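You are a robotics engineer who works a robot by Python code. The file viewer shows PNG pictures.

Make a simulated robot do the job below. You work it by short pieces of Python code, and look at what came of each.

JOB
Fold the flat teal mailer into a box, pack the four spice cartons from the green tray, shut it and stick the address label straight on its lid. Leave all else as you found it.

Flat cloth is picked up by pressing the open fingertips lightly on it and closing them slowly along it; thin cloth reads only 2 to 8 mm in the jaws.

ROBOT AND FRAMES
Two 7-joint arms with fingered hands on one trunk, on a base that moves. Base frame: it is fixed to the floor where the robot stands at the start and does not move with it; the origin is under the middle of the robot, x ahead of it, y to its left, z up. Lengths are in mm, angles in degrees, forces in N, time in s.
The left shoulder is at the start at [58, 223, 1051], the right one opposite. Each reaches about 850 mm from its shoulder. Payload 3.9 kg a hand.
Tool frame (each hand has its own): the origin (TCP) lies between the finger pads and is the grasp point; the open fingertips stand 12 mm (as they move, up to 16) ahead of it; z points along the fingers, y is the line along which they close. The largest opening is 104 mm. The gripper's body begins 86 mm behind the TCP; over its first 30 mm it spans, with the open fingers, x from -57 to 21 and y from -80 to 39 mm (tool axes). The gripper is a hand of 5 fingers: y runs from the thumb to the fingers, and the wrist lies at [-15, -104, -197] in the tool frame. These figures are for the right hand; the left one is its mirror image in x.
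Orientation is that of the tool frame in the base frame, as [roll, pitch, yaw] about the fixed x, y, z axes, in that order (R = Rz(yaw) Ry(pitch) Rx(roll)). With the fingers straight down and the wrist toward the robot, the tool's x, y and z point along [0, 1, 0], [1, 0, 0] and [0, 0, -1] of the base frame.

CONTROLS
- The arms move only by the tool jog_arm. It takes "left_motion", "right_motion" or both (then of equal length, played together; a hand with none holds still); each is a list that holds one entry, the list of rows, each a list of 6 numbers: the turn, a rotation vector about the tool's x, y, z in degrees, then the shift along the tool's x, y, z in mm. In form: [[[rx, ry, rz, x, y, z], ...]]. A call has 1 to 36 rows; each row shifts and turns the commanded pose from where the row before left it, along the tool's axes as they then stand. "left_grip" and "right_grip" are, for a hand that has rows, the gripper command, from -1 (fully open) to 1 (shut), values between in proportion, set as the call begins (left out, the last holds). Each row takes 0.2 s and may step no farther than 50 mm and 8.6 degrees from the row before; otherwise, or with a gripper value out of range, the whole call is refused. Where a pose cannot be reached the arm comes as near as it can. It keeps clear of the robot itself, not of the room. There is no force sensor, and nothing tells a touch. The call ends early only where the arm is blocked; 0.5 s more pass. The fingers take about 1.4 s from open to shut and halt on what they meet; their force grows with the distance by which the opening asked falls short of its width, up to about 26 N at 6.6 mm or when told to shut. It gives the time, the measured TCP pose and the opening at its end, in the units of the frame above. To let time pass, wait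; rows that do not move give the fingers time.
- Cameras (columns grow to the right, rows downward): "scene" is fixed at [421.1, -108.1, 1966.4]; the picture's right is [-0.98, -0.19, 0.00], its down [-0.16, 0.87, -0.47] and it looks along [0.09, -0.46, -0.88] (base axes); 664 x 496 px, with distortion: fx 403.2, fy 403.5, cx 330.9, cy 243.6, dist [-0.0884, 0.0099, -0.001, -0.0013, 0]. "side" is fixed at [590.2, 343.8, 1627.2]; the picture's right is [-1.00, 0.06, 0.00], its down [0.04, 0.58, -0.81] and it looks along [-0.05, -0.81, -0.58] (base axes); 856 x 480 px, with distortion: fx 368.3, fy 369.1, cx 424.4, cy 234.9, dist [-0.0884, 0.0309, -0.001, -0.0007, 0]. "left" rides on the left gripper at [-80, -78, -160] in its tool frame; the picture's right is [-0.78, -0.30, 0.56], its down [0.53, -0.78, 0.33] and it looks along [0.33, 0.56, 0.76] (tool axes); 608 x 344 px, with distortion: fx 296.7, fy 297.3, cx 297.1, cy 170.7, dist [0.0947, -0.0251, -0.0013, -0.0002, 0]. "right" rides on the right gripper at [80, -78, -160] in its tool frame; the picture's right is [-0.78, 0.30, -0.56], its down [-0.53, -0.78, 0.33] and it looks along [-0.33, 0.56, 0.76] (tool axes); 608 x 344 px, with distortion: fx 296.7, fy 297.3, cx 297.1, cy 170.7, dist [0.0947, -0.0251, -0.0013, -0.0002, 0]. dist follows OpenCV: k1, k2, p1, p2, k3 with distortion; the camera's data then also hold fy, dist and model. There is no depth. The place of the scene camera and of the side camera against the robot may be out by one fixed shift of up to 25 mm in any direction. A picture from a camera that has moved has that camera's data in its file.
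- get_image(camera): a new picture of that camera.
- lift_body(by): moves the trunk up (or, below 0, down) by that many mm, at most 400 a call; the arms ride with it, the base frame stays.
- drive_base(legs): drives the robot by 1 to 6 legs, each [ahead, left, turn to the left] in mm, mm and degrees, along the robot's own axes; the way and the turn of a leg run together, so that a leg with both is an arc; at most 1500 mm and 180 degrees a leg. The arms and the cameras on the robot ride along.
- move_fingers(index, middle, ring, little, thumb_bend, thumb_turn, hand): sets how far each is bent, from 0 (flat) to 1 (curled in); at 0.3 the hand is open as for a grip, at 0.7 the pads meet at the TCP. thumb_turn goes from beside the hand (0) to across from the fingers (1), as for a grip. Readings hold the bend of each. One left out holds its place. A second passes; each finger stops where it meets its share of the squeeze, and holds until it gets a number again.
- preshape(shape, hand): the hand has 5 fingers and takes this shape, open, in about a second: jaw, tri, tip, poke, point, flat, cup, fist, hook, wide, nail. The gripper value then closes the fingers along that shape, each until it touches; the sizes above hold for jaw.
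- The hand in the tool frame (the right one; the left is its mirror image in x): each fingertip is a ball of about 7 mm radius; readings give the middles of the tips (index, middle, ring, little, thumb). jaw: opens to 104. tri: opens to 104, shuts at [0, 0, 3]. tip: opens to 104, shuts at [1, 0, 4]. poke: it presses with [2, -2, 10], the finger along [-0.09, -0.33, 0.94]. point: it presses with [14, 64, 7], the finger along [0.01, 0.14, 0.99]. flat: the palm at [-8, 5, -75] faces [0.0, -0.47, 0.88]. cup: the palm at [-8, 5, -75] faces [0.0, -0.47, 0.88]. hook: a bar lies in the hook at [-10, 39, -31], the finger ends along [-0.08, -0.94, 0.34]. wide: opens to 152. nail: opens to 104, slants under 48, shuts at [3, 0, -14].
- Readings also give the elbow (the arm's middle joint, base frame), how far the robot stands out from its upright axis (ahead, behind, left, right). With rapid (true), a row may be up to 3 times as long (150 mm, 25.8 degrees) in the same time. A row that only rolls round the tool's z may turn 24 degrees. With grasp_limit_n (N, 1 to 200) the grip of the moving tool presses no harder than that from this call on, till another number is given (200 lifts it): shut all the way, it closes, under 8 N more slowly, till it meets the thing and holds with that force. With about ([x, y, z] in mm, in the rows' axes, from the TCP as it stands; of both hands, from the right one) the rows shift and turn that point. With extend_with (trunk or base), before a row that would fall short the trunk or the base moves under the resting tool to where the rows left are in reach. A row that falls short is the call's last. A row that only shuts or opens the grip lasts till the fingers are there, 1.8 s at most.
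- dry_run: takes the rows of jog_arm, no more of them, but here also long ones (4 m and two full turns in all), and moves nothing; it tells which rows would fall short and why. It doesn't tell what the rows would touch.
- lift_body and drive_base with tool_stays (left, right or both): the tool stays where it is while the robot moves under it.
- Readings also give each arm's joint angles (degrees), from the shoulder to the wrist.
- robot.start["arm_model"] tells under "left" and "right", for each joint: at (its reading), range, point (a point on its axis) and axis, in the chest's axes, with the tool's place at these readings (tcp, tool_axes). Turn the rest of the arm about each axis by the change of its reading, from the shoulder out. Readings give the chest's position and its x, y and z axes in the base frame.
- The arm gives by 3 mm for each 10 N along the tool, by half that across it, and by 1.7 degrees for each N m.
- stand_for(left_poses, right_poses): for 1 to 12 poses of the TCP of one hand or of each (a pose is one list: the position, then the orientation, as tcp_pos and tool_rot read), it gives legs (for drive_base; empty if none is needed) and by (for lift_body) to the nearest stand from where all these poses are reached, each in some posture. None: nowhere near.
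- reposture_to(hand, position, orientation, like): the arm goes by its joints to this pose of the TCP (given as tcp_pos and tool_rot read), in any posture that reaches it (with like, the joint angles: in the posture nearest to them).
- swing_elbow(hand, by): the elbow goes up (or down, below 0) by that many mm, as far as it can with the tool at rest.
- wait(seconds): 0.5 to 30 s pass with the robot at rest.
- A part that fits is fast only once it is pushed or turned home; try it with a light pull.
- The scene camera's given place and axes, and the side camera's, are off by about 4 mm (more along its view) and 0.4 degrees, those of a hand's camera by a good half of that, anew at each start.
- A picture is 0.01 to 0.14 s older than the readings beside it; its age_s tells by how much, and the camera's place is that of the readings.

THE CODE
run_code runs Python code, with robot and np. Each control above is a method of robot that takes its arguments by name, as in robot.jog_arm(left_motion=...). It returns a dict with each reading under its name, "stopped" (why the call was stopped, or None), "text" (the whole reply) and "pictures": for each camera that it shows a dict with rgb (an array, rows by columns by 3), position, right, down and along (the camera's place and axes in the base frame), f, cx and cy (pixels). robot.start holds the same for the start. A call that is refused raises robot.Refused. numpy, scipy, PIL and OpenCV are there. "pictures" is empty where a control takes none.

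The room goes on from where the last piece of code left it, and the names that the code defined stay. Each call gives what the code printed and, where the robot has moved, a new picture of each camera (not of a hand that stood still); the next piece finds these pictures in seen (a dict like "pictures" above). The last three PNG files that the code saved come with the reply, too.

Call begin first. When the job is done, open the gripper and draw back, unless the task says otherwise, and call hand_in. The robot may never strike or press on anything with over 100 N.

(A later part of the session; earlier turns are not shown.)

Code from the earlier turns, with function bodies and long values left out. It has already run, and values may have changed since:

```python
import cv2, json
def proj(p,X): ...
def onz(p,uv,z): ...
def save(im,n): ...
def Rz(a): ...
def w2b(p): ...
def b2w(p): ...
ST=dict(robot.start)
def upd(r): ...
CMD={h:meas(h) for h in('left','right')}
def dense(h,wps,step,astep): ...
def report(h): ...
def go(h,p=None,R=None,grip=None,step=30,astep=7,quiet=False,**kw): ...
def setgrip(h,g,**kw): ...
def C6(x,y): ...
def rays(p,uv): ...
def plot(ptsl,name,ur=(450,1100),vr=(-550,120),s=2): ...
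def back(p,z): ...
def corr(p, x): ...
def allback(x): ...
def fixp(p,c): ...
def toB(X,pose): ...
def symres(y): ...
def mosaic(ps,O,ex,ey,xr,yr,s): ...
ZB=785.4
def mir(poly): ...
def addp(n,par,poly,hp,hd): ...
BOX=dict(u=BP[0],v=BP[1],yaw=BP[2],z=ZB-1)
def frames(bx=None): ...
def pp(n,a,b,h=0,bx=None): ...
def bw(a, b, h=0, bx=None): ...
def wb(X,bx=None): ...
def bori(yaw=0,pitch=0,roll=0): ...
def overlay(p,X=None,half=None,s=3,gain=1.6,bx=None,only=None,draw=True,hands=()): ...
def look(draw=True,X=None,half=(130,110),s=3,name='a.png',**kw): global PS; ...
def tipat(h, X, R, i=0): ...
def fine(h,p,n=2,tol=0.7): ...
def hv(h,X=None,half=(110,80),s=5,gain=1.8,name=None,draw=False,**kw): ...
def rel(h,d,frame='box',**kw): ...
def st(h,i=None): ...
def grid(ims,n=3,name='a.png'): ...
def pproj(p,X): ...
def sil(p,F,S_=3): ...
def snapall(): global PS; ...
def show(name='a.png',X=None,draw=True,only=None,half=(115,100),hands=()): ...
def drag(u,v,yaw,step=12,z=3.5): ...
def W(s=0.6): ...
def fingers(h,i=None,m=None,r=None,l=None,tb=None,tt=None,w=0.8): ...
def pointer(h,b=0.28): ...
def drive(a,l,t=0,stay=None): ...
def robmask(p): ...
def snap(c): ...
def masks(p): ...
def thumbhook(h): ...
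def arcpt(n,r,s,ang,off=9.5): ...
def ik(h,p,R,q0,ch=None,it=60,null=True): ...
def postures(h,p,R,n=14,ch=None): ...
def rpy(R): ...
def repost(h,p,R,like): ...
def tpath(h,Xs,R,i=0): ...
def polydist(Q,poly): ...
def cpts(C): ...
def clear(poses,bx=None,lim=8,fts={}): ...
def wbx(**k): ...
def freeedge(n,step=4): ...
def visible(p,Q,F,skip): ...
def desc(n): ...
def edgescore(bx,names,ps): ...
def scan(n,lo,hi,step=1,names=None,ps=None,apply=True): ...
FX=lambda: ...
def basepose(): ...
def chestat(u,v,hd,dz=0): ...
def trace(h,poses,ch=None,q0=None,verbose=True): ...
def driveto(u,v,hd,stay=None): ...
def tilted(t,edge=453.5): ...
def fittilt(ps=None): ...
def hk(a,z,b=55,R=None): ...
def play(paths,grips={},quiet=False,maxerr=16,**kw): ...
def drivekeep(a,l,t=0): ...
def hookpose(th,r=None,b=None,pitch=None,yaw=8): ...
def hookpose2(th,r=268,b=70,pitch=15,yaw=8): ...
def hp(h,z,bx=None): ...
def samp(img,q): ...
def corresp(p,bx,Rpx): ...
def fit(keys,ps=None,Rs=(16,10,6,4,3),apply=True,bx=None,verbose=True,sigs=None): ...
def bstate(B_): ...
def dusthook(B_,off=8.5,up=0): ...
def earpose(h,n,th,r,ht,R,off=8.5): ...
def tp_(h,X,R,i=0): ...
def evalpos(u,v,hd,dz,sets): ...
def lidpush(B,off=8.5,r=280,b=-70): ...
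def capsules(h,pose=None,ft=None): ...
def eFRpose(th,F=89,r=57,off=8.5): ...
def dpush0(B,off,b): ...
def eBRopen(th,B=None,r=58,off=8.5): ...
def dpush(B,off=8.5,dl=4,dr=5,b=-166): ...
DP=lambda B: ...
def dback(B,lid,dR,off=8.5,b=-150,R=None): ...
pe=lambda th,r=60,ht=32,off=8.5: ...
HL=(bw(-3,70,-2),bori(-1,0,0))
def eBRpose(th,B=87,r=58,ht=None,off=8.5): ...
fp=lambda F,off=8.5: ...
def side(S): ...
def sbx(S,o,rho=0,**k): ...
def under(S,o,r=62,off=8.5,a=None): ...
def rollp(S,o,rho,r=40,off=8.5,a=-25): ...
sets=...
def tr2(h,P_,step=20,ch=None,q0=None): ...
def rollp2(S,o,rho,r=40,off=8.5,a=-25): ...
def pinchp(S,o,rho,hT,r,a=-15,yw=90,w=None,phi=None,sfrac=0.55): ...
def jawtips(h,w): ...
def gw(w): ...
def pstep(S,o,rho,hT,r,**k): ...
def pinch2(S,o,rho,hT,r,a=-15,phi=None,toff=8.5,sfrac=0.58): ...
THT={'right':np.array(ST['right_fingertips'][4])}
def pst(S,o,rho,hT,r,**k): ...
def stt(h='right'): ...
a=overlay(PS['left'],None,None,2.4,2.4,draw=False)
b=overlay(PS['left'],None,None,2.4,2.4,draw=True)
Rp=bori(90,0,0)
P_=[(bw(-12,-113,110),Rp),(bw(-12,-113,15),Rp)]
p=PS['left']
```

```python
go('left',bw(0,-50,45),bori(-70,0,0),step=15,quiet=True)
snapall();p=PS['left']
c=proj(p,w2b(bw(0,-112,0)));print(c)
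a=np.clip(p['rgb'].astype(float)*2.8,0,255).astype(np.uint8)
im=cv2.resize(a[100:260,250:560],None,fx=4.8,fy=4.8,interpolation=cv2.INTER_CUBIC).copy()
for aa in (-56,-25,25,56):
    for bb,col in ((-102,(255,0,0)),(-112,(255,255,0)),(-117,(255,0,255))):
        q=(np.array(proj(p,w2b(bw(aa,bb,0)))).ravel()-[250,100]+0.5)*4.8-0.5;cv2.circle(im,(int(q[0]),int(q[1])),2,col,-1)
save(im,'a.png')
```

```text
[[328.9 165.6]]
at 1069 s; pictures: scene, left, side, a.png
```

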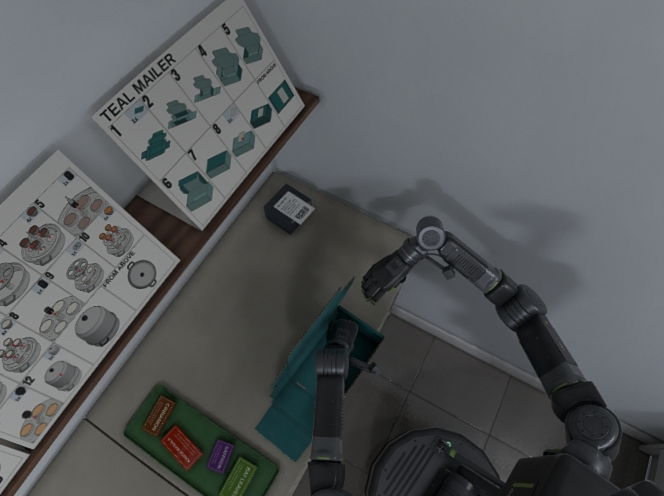

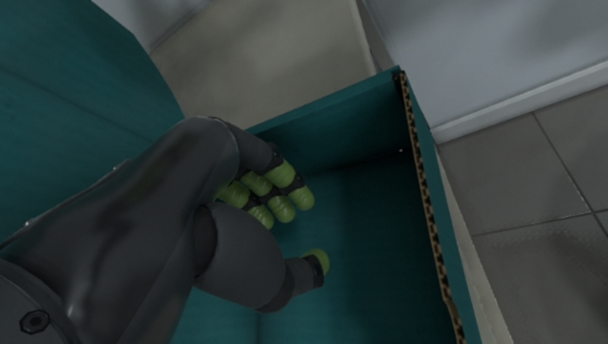

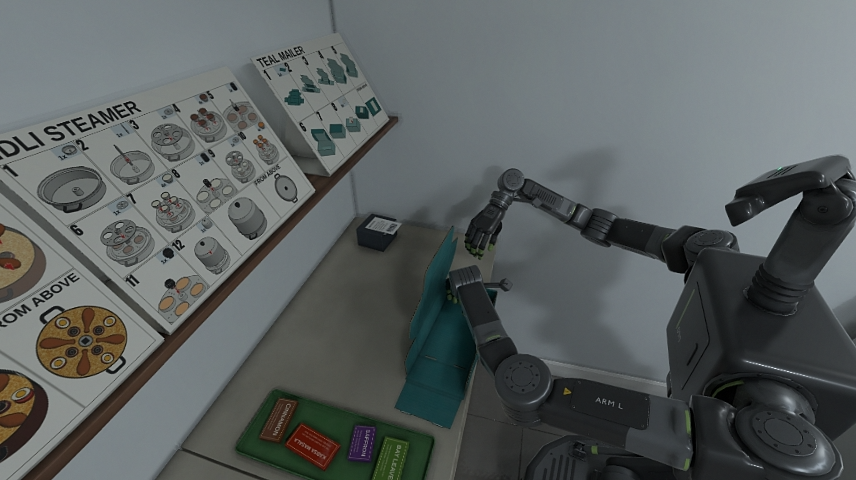

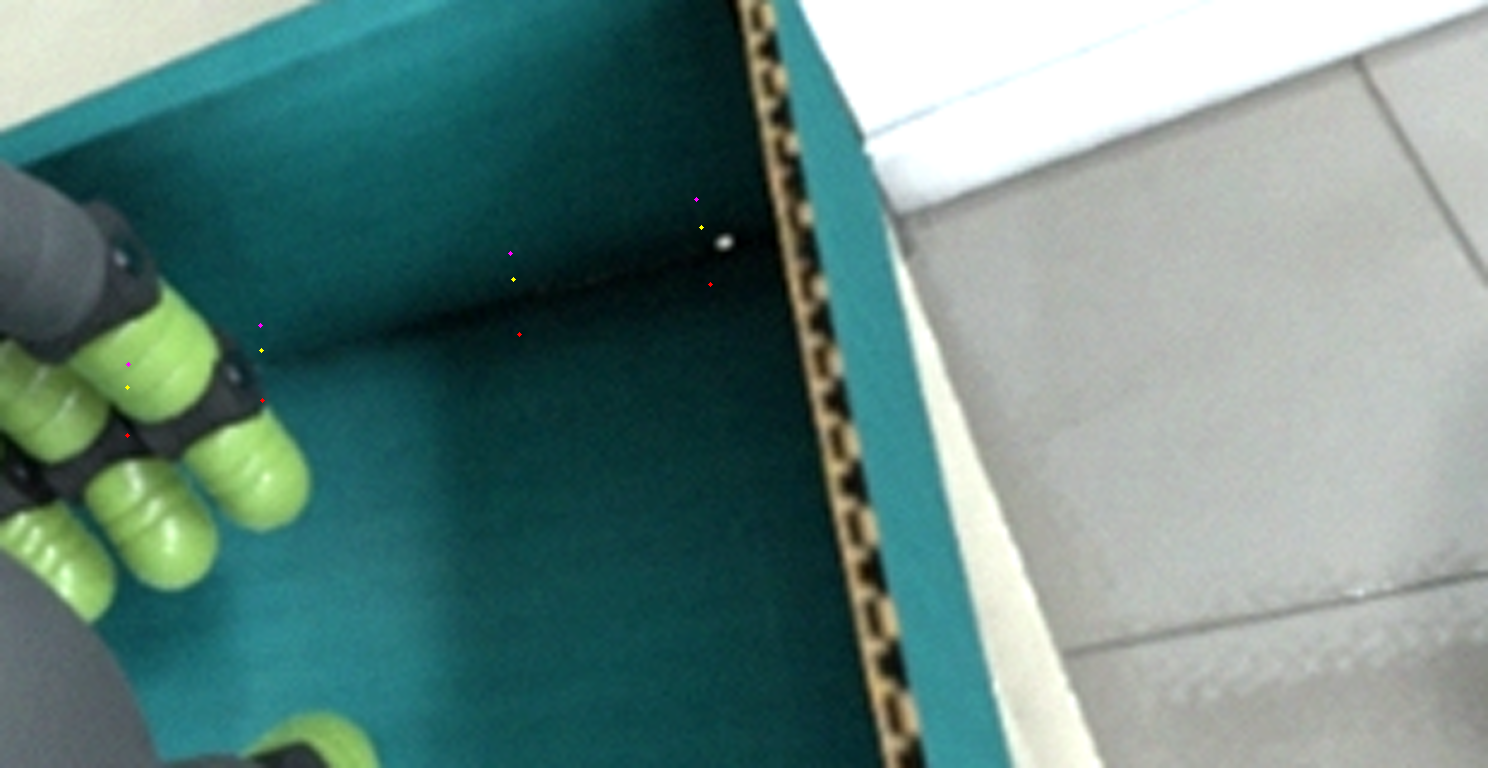

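```python
BOX.update(oR=89.5,sR=90,iR=90)
P_=[(bw(-10,0,110),bori(-60,0,0)),(bw(-60,130,150),bori(-35,5,0))]
play({'left':dense('left',P_,20,6)},quiet=True)
Rp=bori(90,0,0);setgrip('right',gw(50))
play({'right':dense('right',[(bw(-8,-117,110),Rp)],20,6)},quiet=True);go('right',bw(-8,-117,40),Rp,step=12,quiet=True)
setgrip('right',1,grasp_limit_n=15);W(0.5);stt()
def carry(h,u,v,yaw,dz=0,step=8):
    b0=dict(BOX);p0,R0_=CMD[h];loc=wb(p0);Rl=Rz(-b0['yaw'])@R0_
    n=int(max(np.hypot(u-b0['u'],v-b0['v'])/step,abs(yaw-b0['yaw'])/1.5,1))+1;P_=[]
    for t in np.arange(1,n+1)/n:
        b=dict(b0);b.update(u=b0['u']+(u-b0['u'])*t,v=b0['v']+(v-b0['v'])*t,yaw=b0['yaw']+(yaw-b0['yaw'])*t)
        P_.append((bw(loc[0],loc[1],loc[2]+dz*min(1,t*n/2),b),Rz(b['yaw'])@Rl))
    return P_
P_=carry('right',519,-178,6);print(tr2('right',P_))
play({'right':P_});BOX.update(u=519,v=-178,yaw=6)
snapall();fit(['u','v','yaw','B','lid']);show()
```

```text
4.9 thumb [  -8.9 -127.4   37. ] idx [ -12.8 -107.1   36.2] mid [   3.4 -107.2   36.9] ring [  18.8 -109.8   40.3] err [0.2 0.6 0.1] [0.68, 0.7, 0.7, 0.71, 0.67, 1.0]
end [ 77.  21. -62.  33. 101. -92. -98.] minm 22 maxdq 16 err 0 elbv -423..-371
right tcp [ 523.8 -295.1  825.4] err [0.6 0.1 0. ] aerr [ 0.2 -0.1 -0.2] w 6.1 elb [ 245. -362. 1028.] q [ 72  19 -45  34  85 -97 -97]
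fit u=532.0(0.6) v=-179.2(0.6) yaw=0.5(0.2) B=90.9(1.3) lid=2.3(1.7) n 710 med 0.85
at 1081 s; pictures: scene, right, left, side, a.png
```

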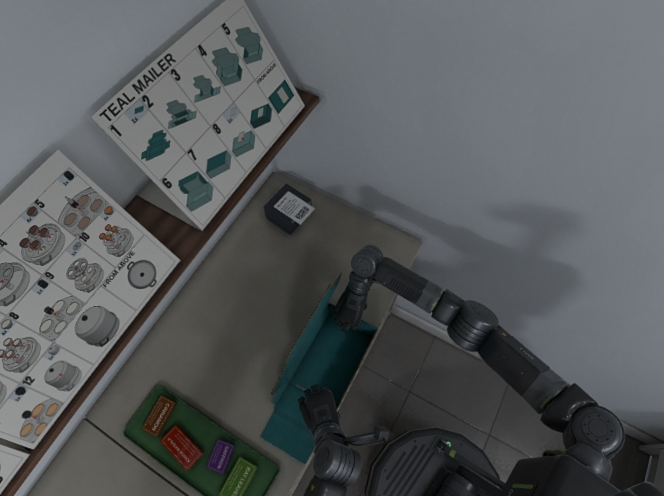

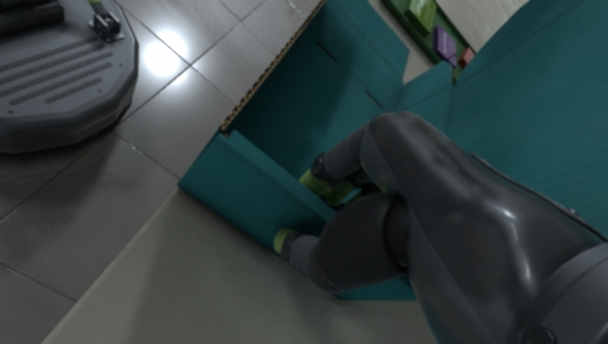

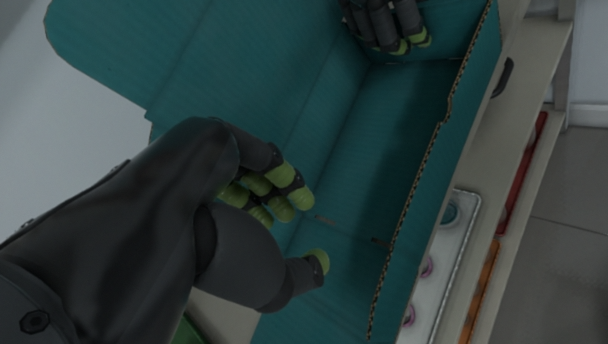

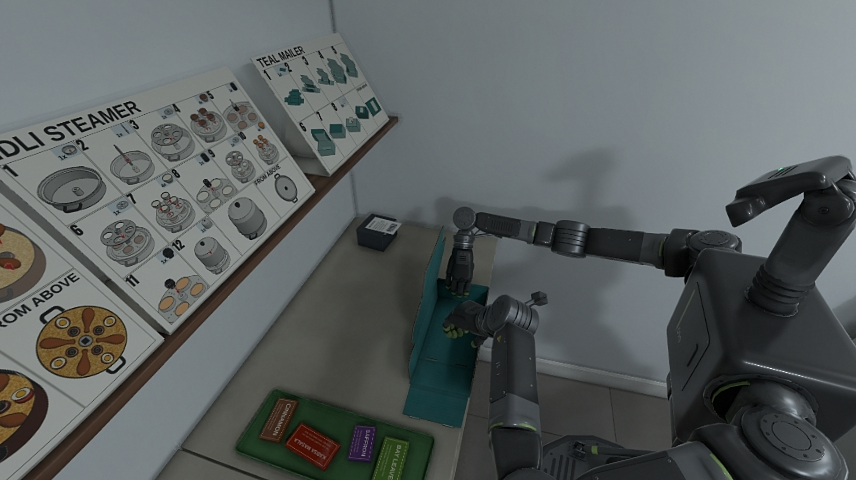

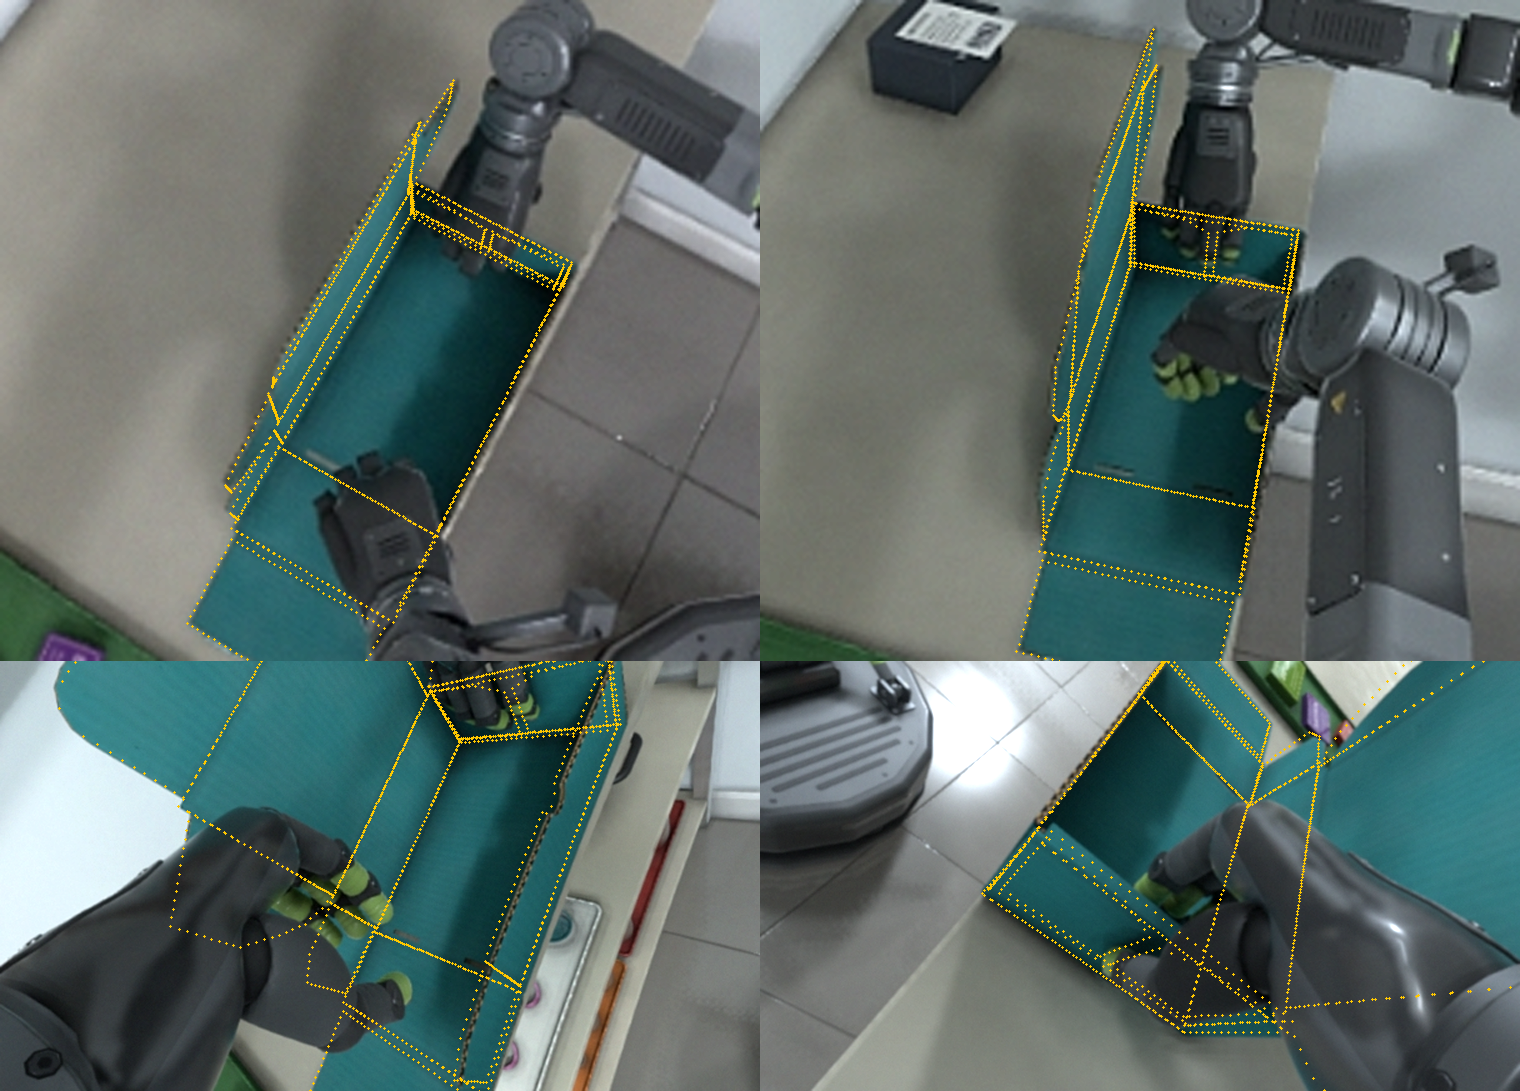

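```python
BOX.update(B=88.5,lid=5.5)
setgrip('left',gw(40));Rl=bori(0,0,0)
P_=[(bw(-76,90,120),Rl),(bw(-76,90,28),Rl)]
print(tr2('left',P_),set(clear({'left':p,'right':None},BOX,6).split('HANDS')[-1] for p in dense('left',P_,20,8)[-3:]),clear({'left':P_[1]},BOX,12))
play({'left':dense('left',P_[:1],20,6)},quiet=True);go('left',*P_[1],step=15,quiet=True)
rel('left',[-18.5-22,0,0],step=5)
rel('left',[18,0,0],step=8)
snapall();BOX.update(u=519,yaw=6);fit(['u','v','yaw','B','lid','F']);show()
```

```text
end [ 80.  14. -95.  99.  38. -89.  99.] minm 25 maxdq 7 err 0 elbv 222..334 {' cam-fore:128', ' cam-fore:130', ' cam-fore:133'} 
fit u=521.6(0.5) v=-181.5(0.6) yaw=4.5(0.1) B=84.6(0.8) lid=11.4(1.2) F=88.1(0.6) n 826 med 0.65
at 1089 s; pictures: scene, left, side, a.png
```

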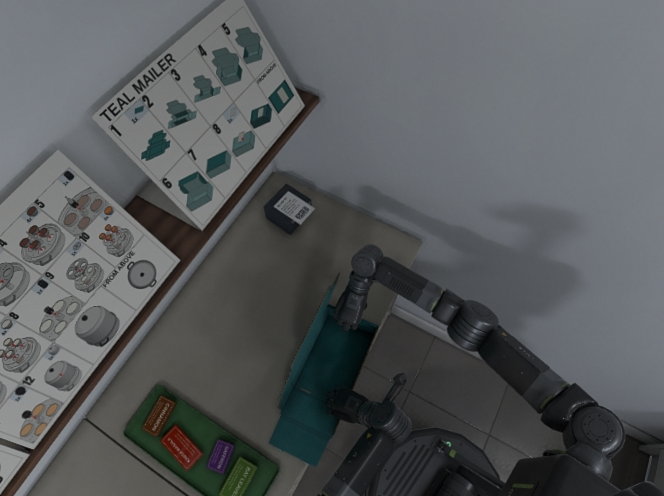

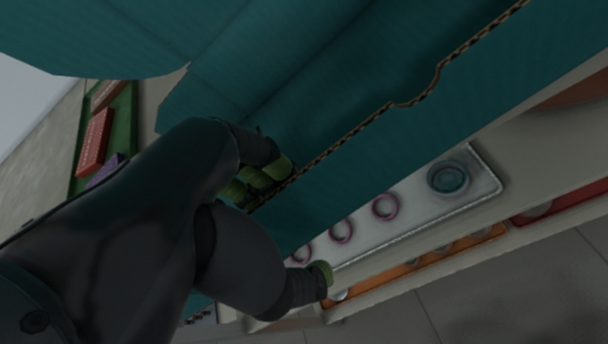

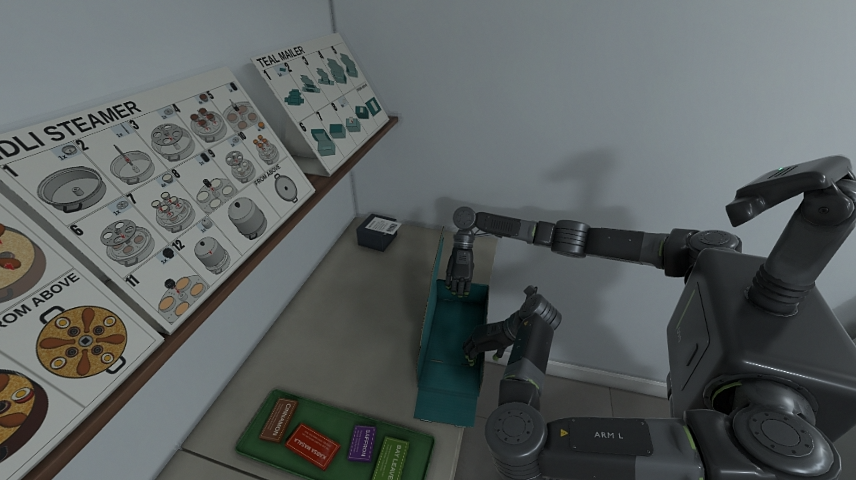

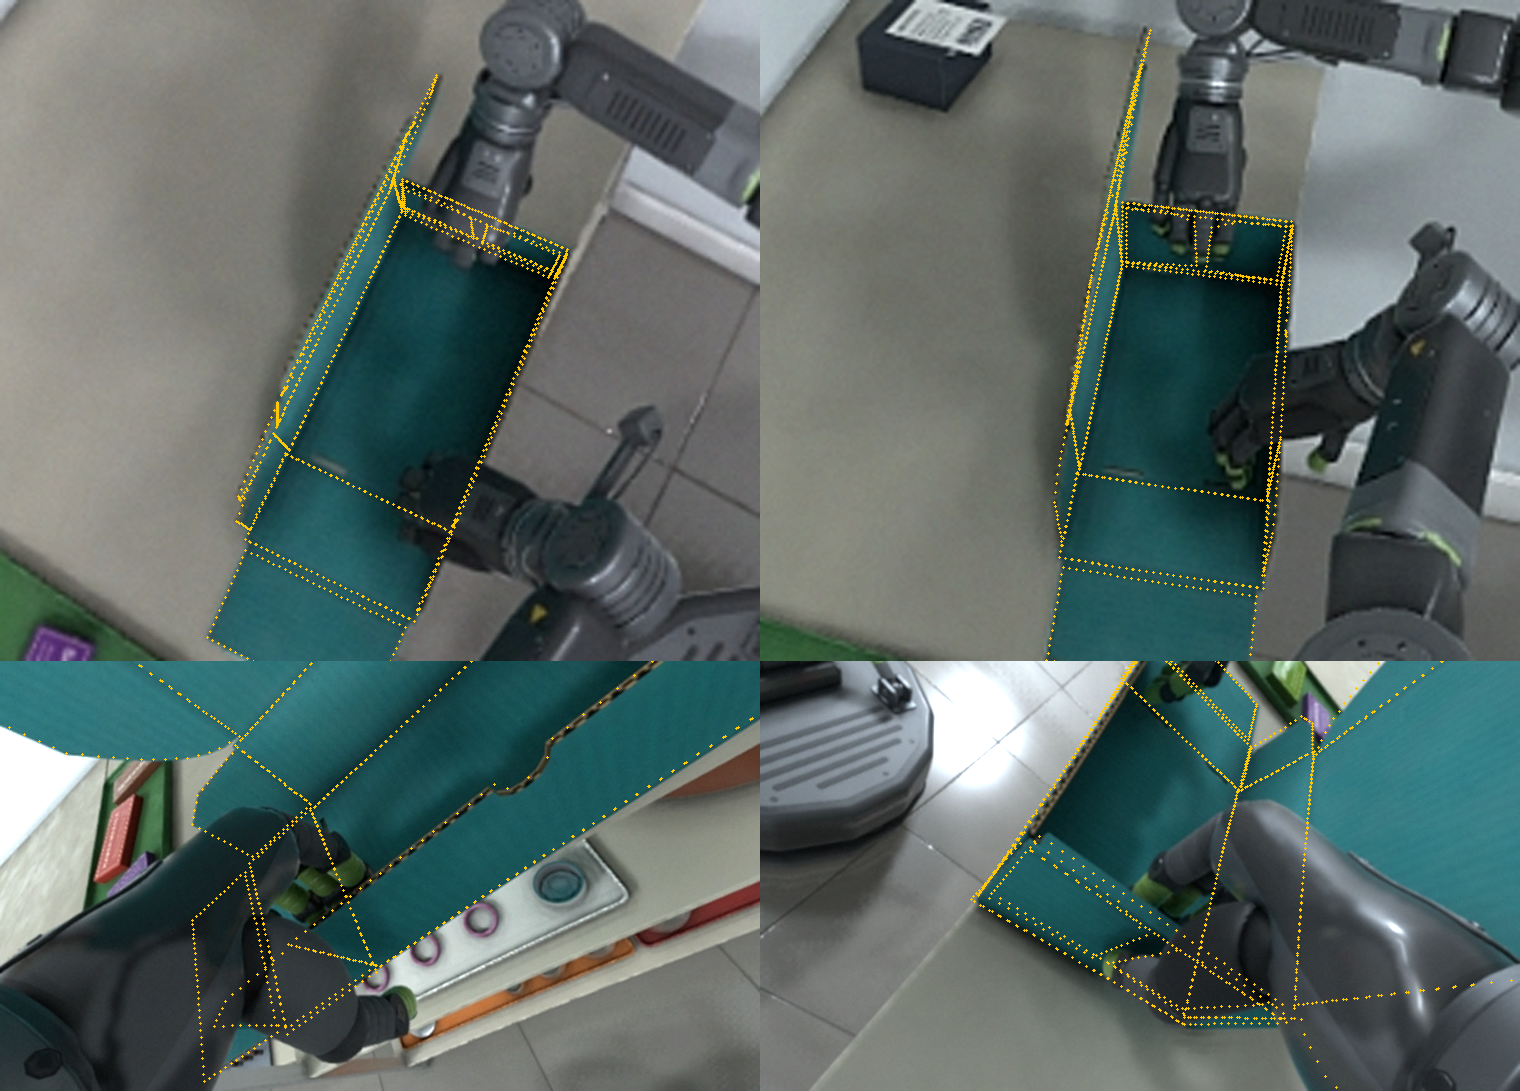

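```python
rel('left',[-25,0,0],step=5);rel('left',[16,0,0],step=8);rel('left',[0,0,100],step=20)
setgrip('right',gw(50));W(0.3);rel('right',[0,0,95],step=15)
go('right',bw(-30,-130,150),bori(50,5,0),quiet=True)
go('left',bw(-90,170,170),bori(-10,10,0),quiet=True)
upd(robot.preshape(shape='point',hand='left'));W(1.0);print(ST['left_fingertips'])
snapall();BOX.update(yaw=6,u=519,B=88,lid=6);fit(['u','v','yaw','B','lid','F']);show()
def eBpose(S,th,B=None,r=58,ht=None,off=8.5):
    h,sg=side(S);n='eB'+S;bx=wbx(**{n:max(th,0)}); 
    if B: bx['B']=B
    roll=np.interp(th,[0,30,80,125],[38,36,20,10]);pit=np.interp(th,[0,45,90,125],[-10,-14,-16,-12])
    if ht is None: ht=np.interp(th,[0,55,100,125],[30,30,50,54])
    return tp_(h,pp(n,76+ht,sg*(117+r),-off,bx),bori(0,pit,-sg*roll)),bx
def eFpose(S,th,r=57,off=8.5):
    h,sg=side(S);n='eF'+S;bx=wbx(**{n:max(th,0)})
    yaw=np.interp(th,[0,60,125],[0,15,35]);roll=np.interp(th,[0,60,125],[5,18,28]);pit=np.interp(th,[0,60,125],[10,2,-12])
    ht=np.interp(th,[0,70,125],[30,36,48])
    return tp_(h,pp(n,-76-ht,sg*(117+r),-off,bx),bori(-sg*yaw,pit,-sg*roll)),bx
THT['left']=THT['right']*[-1,1,1]
HR=(bw(-3,-52,-2),bori(1,0,0))
sets={'pinch':('left',[(bw(-10,100,90),bori(-40,10,0))]+[pinch2('L',*x)[0] for x in [(66,100,60,45),(88,104,60,45),(89,150,38,47)]]+[(bw(-12,113,15),bori(-90,0,0))]),
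'under':('left',[tp_('left',bw(-100,100,60),bori(-10,55,0))]+[under('L',o)[0] for o in (-10,20,45,70,91)]),'roll':('left',[rollp2('L',o,r)[0] for o,r in ((60,0),(88,40),(88,128))]),
'eB':('left',[eBpose('L',0,r=110)[0]]+[eBpose('L',t)[0] for t in (0,60,123)]),'eF':('left',[eFpose('L',0,off=22)[0]]+[eFpose('L',t)[0] for t in (60,123)]),'hold':('right',[HR])}
for u,v,hd,dz in [(-22,7,-10,0),(-30,-60,0,0),(-30,-100,0,0),(-30,-140,5,0),(-50,-100,5,0),(-20,-140,0,0),(-20,-180,5,0)]:
    evalpos(u,v,hd,dz,sets)
```

```text
Traceback (most recent call last):
  File "code153", line 2, in <module>
    setgrip('right',gw(50));W(0.3);rel('right',[0,0,95],step=15)
                            ~^^^^^
  File "code33", line 2, in W
    def W(s=0.6): upd(robot.wait(seconds=s))
                      ~~~~~~~~~~^^^^^^^^^^^
Refused: 0.3 is not a number from 0.5 to 30
at 1096 s; pictures: scene, right, left, side
```

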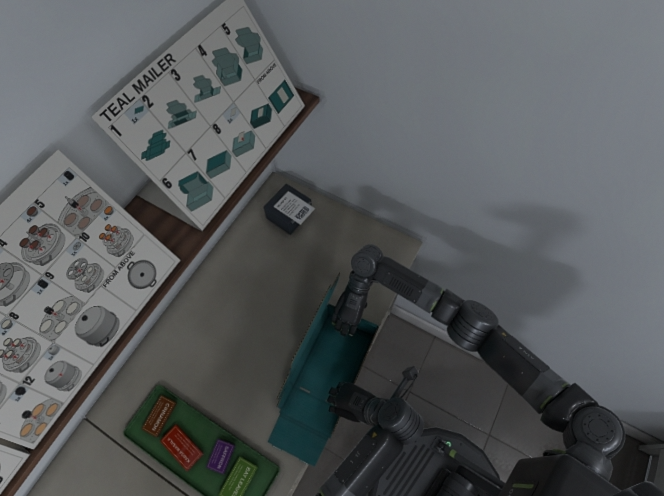

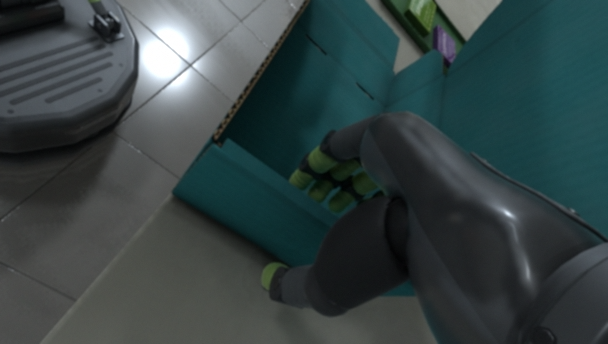

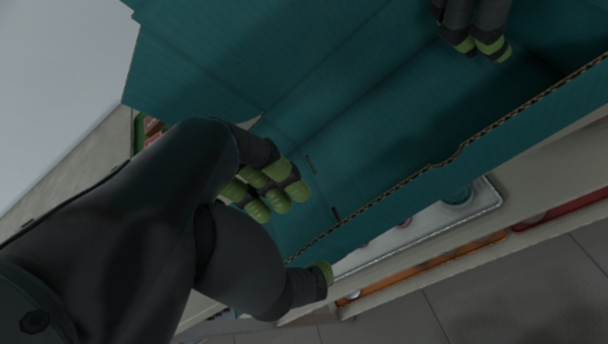

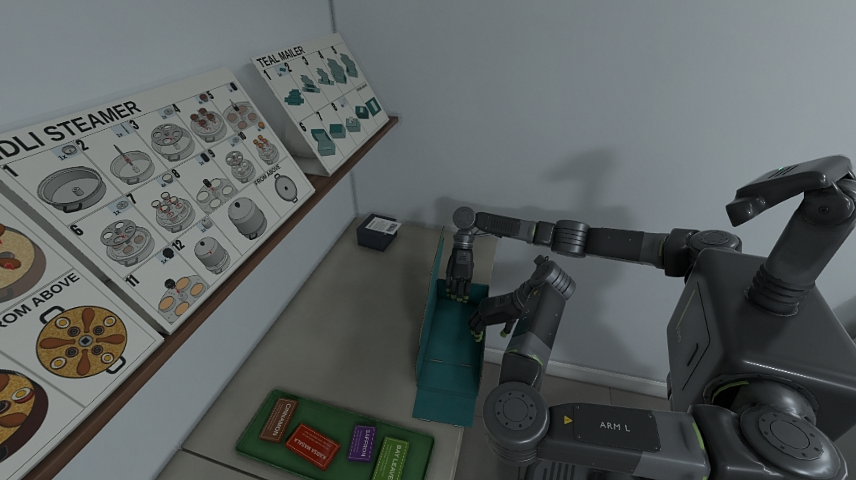

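```python
def W(s=0.6): upd(robot.wait(seconds=max(0.5,s)))
rel('right',[0,0,95],step=15)
go('right',bw(-30,-130,150),bori(50,5,0),quiet=True)
go('left',bw(-70,190,150),bori(-15,10,0),quiet=True)
upd(robot.preshape(shape='point',hand='left'));W(1.0);print(ST['left_fingertips'])
snapall();BOX.update(yaw=6,u=519,B=88,lid=6);fit(['u','v','yaw','B','lid','F']);show()
def eBpose(S,th,B=None,r=58,ht=None,off=8.5):
    h,sg=side(S);n='eB'+S;bx=wbx(**{n:max(th,0)}); 
    if B: bx['B']=B
    roll=np.interp(th,[0,30,80,125],[38,36,20,10]);pit=np.interp(th,[0,45,90,125],[-10,-14,-16,-12])
    if ht is None: ht=np.interp(th,[0,55,100,125],[30,30,50,54])
    return tp_(h,pp(n,76+ht,sg*(117+r),-off,bx),bori(0,pit,-sg*roll)),bx
def eFpose(S,th,r=57,off=8.5):
    h,sg=side(S);n='eF'+S;bx=wbx(**{n:max(th,0)})
    yaw=np.interp(th,[0,60,125],[0,15,35]);roll=np.interp(th,[0,60,125],[5,18,28]);pit=np.interp(th,[0,60,125],[10,2,-12])
    ht=np.interp(th,[0,70,125],[30,36,48])
    return tp_(h,pp(n,-76-ht,sg*(117+r),-off,bx),bori(-sg*yaw,pit,-sg*roll)),bx
THT['left']=THT['right']*[-1,1,1]
HR=(bw(-3,-52,-2),bori(1,0,0))
sets={'pinch':('left',[(bw(-10,100,90),bori(-40,10,0))]+[pinch2('L',*x)[0] for x in [(66,100,60,45),(88,104,60,45),(89,150,38,47)]]+[(bw(-12,113,15),bori(-90,0,0))]),
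'under':('left',[tp_('left',bw(-100,100,60),bori(-10,55,0))]+[under('L',o)[0] for o in (-10,20,45,70,91)]),'roll':('left',[rollp2('L',o,r)[0] for o,r in ((60,0),(88,40),(88,128))]),
'eB':('left',[eBpose('L',0,r=110)[0]]+[eBpose('L',t)[0] for t in (0,60,123)]),'eF':('left',[eFpose('L',0,off=22)[0]]+[eFpose('L',t)[0] for t in (60,123)]),'hold':('right',[HR])}
for u,v,hd,dz in [(-22,7,-10,0),(-30,-60,0,0),(-30,-100,0,0),(-30,-140,5,0),(-50,-100,5,0),(-20,-140,0,0),(-20,-180,5,0)]:
    evalpos(u,v,hd,dz,sets)
```

```text
[[-14.6, 62.8, -0.3], [9.8, -6.4, -57.5], [25.5, -9.9, -63.1], [37.5, -9.3, -67.2], [-17.4, 31.3, -26.9]]
fit u=522.5(0.4) v=-182.8(0.6) yaw=3.8(0.1) B=85.9(0.8) lid=9.4(1.1) F=88.5(0.6) n 1121 med 0.7
(-22, 7, -10, 0)  pinch:e0 m26 ev378| under:e0 m24 ev341| roll:e0 m13 ev410| eB:e0 m34 ev416| eF:e0 m14 ev334| hold:e0 m52 ev-425|
(-30, -60, 0, 0)  pinch:e0 m39 ev280| under:e0 m27 ev317| roll:e0 m20 ev387| eB:e0 m37 ev359| eF:e0 m13 ev301| hold:e0 m46 ev-480|
(-30, -100, 0, 0)  pinch:e0 m41 ev271| under:e0 m27 ev307| roll:e0 m20 ev378| eB:e0 m38 ev335| eF:e0 m9 ev304| hold:e0 m45 ev-495|
(-30, -140, 5, 0)  pinch:e0 m35 ev252| under:e0 m22 ev289| roll:e0 m23 ev352| eB:e0 m40 ev293| eF:e0 m10 ev310| hold:e0 m41 ev-517|
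(-50, -100, 5, 0)  pinch:e0 m34 ev254| under:e0 m23 ev295| roll:e0 m29 ev360| eB:e0 m40 ev307| eF:e0 m15 ev312| hold:e0 m45 ev-495|
(-20, -140, 0, 0)  pinch:e0 m36 ev265| under:e0 m25 ev299| roll:e0 m17 ev368| eB:e0 m38 ev313| eF:e0 m5 ev317| hold:e0 m42 ev-513|
(-20, -180, 5, 0)  pinch:e0 m31 ev242| under:e0 m20 ev278| roll:e0 m21 ev336| eB:e0 m40 ev270| eF:e0 m7 ev301| hold:e0 m38 ev-531|
at 1103 s; pictures: scene, right, left, side, a.png
```

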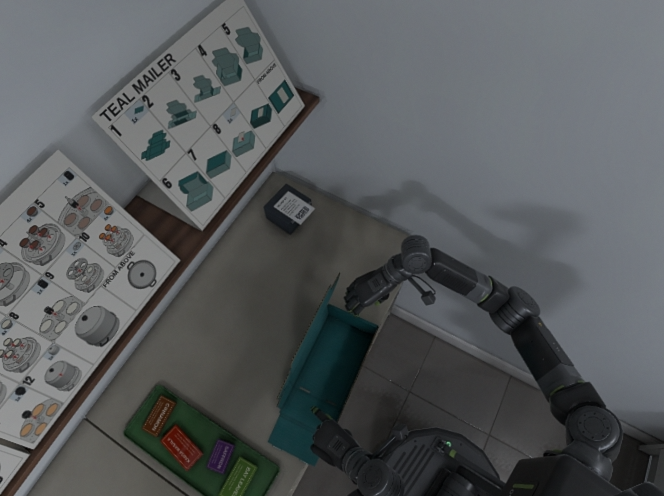

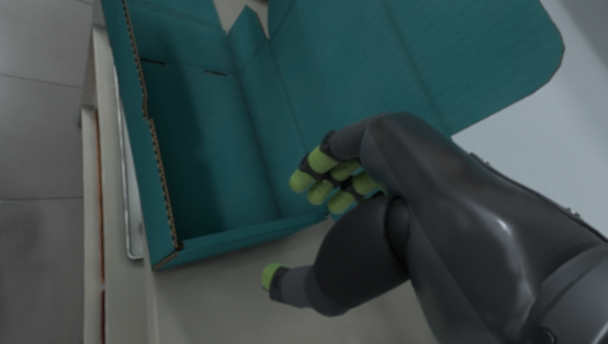

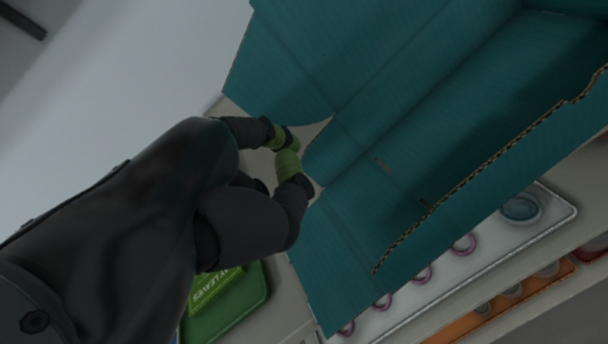

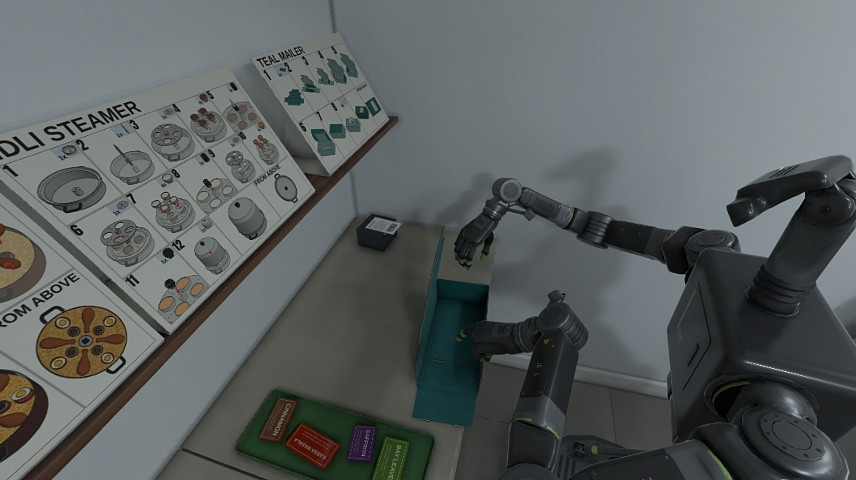

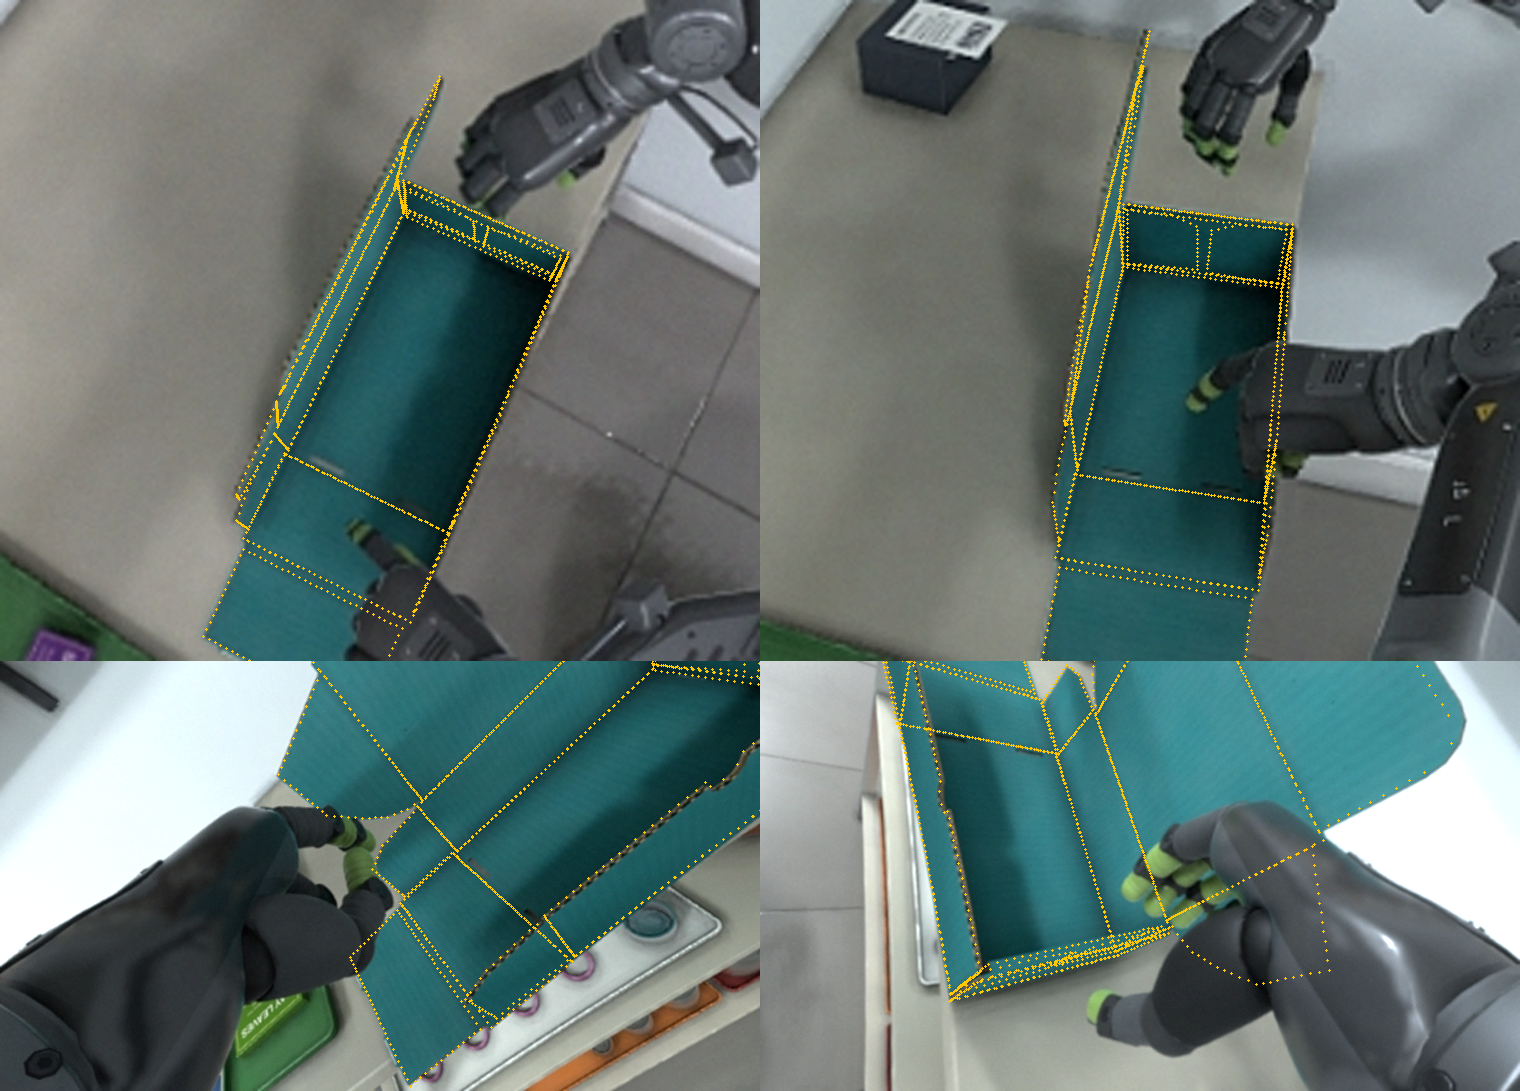

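```python
import inspect
print(BOX)
print(basepose())
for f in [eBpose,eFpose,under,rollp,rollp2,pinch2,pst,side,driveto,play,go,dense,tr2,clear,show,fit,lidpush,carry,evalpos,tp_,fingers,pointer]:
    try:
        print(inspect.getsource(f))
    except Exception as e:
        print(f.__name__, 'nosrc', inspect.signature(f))
```

```text
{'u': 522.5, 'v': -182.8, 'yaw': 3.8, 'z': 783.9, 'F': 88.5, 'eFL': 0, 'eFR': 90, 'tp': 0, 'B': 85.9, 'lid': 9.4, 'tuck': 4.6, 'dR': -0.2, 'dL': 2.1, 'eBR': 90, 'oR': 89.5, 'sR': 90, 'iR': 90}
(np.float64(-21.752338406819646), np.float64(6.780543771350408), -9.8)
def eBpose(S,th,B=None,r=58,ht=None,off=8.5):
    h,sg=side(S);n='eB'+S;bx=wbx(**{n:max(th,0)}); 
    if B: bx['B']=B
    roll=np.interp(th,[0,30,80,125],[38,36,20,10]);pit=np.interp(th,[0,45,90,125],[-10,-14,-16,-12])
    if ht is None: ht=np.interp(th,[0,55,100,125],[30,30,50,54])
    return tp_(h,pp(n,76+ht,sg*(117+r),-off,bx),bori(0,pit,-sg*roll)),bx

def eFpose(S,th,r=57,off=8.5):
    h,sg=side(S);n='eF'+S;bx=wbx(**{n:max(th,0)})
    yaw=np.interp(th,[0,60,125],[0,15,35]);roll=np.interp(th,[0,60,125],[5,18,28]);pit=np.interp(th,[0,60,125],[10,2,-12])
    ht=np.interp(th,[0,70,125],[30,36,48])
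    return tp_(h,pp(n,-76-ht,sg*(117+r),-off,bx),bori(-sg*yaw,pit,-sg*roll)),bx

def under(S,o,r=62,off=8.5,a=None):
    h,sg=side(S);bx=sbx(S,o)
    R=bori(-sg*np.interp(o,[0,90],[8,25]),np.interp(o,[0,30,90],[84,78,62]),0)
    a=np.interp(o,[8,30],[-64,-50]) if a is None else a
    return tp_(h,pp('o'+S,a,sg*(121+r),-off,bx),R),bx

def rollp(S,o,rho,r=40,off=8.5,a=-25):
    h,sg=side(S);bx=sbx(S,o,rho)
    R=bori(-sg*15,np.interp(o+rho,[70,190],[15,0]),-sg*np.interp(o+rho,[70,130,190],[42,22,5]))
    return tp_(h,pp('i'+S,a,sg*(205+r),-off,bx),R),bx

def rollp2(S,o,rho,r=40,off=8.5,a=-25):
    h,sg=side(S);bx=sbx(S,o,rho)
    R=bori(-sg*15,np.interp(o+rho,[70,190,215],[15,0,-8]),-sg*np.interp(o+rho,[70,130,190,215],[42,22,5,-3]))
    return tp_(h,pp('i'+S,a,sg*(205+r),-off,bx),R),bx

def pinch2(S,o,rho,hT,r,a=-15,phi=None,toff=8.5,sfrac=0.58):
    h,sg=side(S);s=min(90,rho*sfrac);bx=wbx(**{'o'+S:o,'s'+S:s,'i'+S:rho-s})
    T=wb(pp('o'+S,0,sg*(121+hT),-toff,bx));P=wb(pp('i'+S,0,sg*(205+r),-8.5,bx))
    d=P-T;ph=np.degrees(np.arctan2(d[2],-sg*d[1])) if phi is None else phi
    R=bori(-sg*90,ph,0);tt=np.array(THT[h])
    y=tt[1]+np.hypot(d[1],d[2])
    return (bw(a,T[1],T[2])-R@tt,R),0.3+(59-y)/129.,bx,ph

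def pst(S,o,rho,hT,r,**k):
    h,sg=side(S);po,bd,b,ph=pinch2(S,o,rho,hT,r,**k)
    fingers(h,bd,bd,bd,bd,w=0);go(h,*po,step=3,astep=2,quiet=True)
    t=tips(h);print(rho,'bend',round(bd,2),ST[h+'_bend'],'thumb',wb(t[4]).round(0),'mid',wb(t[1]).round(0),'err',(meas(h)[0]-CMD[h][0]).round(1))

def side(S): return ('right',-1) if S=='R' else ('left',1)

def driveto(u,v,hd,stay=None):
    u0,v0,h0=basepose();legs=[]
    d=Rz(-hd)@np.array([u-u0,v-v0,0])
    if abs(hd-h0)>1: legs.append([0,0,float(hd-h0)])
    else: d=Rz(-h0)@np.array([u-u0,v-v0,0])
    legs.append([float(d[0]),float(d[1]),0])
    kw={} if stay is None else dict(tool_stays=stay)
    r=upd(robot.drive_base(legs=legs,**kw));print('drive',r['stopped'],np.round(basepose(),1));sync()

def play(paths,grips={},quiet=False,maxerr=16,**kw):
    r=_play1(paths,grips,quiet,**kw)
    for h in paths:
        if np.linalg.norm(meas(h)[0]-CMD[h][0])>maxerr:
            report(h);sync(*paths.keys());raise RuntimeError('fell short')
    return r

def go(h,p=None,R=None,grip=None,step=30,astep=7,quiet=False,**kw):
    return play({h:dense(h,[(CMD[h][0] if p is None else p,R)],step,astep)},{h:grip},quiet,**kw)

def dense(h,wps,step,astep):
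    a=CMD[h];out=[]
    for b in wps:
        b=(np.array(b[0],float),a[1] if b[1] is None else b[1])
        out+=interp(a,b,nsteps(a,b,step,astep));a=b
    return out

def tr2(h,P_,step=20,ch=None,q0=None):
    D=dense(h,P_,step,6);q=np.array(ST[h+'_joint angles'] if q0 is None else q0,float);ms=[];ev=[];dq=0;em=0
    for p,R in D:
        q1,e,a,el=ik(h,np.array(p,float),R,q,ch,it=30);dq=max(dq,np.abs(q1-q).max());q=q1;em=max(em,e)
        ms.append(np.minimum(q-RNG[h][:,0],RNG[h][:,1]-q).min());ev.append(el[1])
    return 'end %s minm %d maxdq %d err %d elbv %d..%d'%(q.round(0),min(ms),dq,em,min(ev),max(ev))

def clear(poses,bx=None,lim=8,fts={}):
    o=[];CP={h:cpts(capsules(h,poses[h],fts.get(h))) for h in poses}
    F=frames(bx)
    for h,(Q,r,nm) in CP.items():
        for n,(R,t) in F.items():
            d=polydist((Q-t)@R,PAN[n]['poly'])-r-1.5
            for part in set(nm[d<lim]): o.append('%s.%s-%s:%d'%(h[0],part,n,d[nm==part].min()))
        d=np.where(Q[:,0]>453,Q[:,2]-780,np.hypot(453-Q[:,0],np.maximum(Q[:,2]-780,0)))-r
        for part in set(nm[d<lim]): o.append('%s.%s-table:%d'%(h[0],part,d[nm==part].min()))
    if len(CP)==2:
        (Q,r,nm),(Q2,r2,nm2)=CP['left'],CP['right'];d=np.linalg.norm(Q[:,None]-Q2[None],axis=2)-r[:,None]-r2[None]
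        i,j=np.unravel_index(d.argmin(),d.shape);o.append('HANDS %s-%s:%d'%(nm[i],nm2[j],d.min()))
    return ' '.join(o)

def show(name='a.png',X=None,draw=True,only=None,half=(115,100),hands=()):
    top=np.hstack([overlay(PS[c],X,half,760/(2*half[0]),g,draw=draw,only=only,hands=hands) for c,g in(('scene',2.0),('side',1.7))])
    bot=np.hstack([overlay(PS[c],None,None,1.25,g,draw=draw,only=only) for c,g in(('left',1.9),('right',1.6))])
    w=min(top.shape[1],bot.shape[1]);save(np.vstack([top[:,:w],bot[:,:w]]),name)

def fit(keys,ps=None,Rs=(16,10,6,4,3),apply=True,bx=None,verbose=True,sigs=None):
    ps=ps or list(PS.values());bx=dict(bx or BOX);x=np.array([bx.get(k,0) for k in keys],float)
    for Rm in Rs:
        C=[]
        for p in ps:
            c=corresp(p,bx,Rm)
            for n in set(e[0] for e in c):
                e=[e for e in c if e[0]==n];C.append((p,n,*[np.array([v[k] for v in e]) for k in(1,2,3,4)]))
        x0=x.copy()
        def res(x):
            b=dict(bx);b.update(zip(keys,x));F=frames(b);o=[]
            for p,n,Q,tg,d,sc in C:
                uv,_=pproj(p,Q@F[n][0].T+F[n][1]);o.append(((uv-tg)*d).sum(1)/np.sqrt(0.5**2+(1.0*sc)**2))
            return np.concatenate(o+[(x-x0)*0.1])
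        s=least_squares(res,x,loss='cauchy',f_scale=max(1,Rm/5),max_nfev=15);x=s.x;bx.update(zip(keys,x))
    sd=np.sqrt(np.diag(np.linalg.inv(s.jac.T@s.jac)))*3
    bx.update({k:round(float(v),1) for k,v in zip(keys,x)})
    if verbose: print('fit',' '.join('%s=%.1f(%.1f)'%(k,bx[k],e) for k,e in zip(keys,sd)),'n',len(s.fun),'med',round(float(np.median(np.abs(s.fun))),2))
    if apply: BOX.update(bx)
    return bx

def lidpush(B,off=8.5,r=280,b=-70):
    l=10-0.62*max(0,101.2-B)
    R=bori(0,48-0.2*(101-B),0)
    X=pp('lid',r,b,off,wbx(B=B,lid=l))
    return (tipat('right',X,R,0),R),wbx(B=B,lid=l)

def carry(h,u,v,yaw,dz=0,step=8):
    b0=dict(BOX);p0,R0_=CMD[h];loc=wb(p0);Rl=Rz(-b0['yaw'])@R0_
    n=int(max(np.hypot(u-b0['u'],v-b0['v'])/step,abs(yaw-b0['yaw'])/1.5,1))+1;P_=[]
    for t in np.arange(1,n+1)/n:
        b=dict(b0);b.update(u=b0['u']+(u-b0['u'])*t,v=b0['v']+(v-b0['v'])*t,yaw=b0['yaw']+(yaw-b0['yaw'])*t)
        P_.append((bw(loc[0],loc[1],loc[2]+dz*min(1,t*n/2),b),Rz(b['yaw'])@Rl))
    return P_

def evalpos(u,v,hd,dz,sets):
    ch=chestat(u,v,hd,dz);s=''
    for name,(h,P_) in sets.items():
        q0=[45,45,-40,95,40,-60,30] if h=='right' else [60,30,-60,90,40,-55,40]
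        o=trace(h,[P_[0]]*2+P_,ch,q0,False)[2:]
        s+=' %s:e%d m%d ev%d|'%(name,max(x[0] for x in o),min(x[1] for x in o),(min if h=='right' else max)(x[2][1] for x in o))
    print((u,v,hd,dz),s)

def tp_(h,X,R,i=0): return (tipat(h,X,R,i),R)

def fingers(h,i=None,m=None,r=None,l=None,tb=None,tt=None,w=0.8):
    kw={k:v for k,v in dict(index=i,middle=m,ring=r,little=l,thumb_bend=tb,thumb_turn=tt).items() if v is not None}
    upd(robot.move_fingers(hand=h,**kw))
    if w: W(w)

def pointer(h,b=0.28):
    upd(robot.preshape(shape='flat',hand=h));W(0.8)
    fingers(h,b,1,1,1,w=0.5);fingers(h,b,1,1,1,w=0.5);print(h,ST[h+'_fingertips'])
at 1103 s; pictures: none, as the robot has not moved
```

```python
snapall();show(half=(170,150))
save(np.hstack([PS['scene']['rgb'][:480],PS['side']['rgb']]),'b.png')
report('left');report('right')
```

```text
left tcp [436.6   3.1 934.9] err [-0.3  0.7 -0.5] aerr [-0.3  0.2  0.1] w 0.0 elb [ 344.  341. 1089.] q [ 85  36 -85 128  37 -94  88]
right tcp [ 499.7 -312.5  937.3] err [-2.2  1.   1.9] aerr [ 0.1 -0.1 -0.1] w 49.4 elb [ 160. -456. 1013.] q [ 63  39 -36  79  85 -82 -40]
at 1103 s; pictures: a.png, b.png
```

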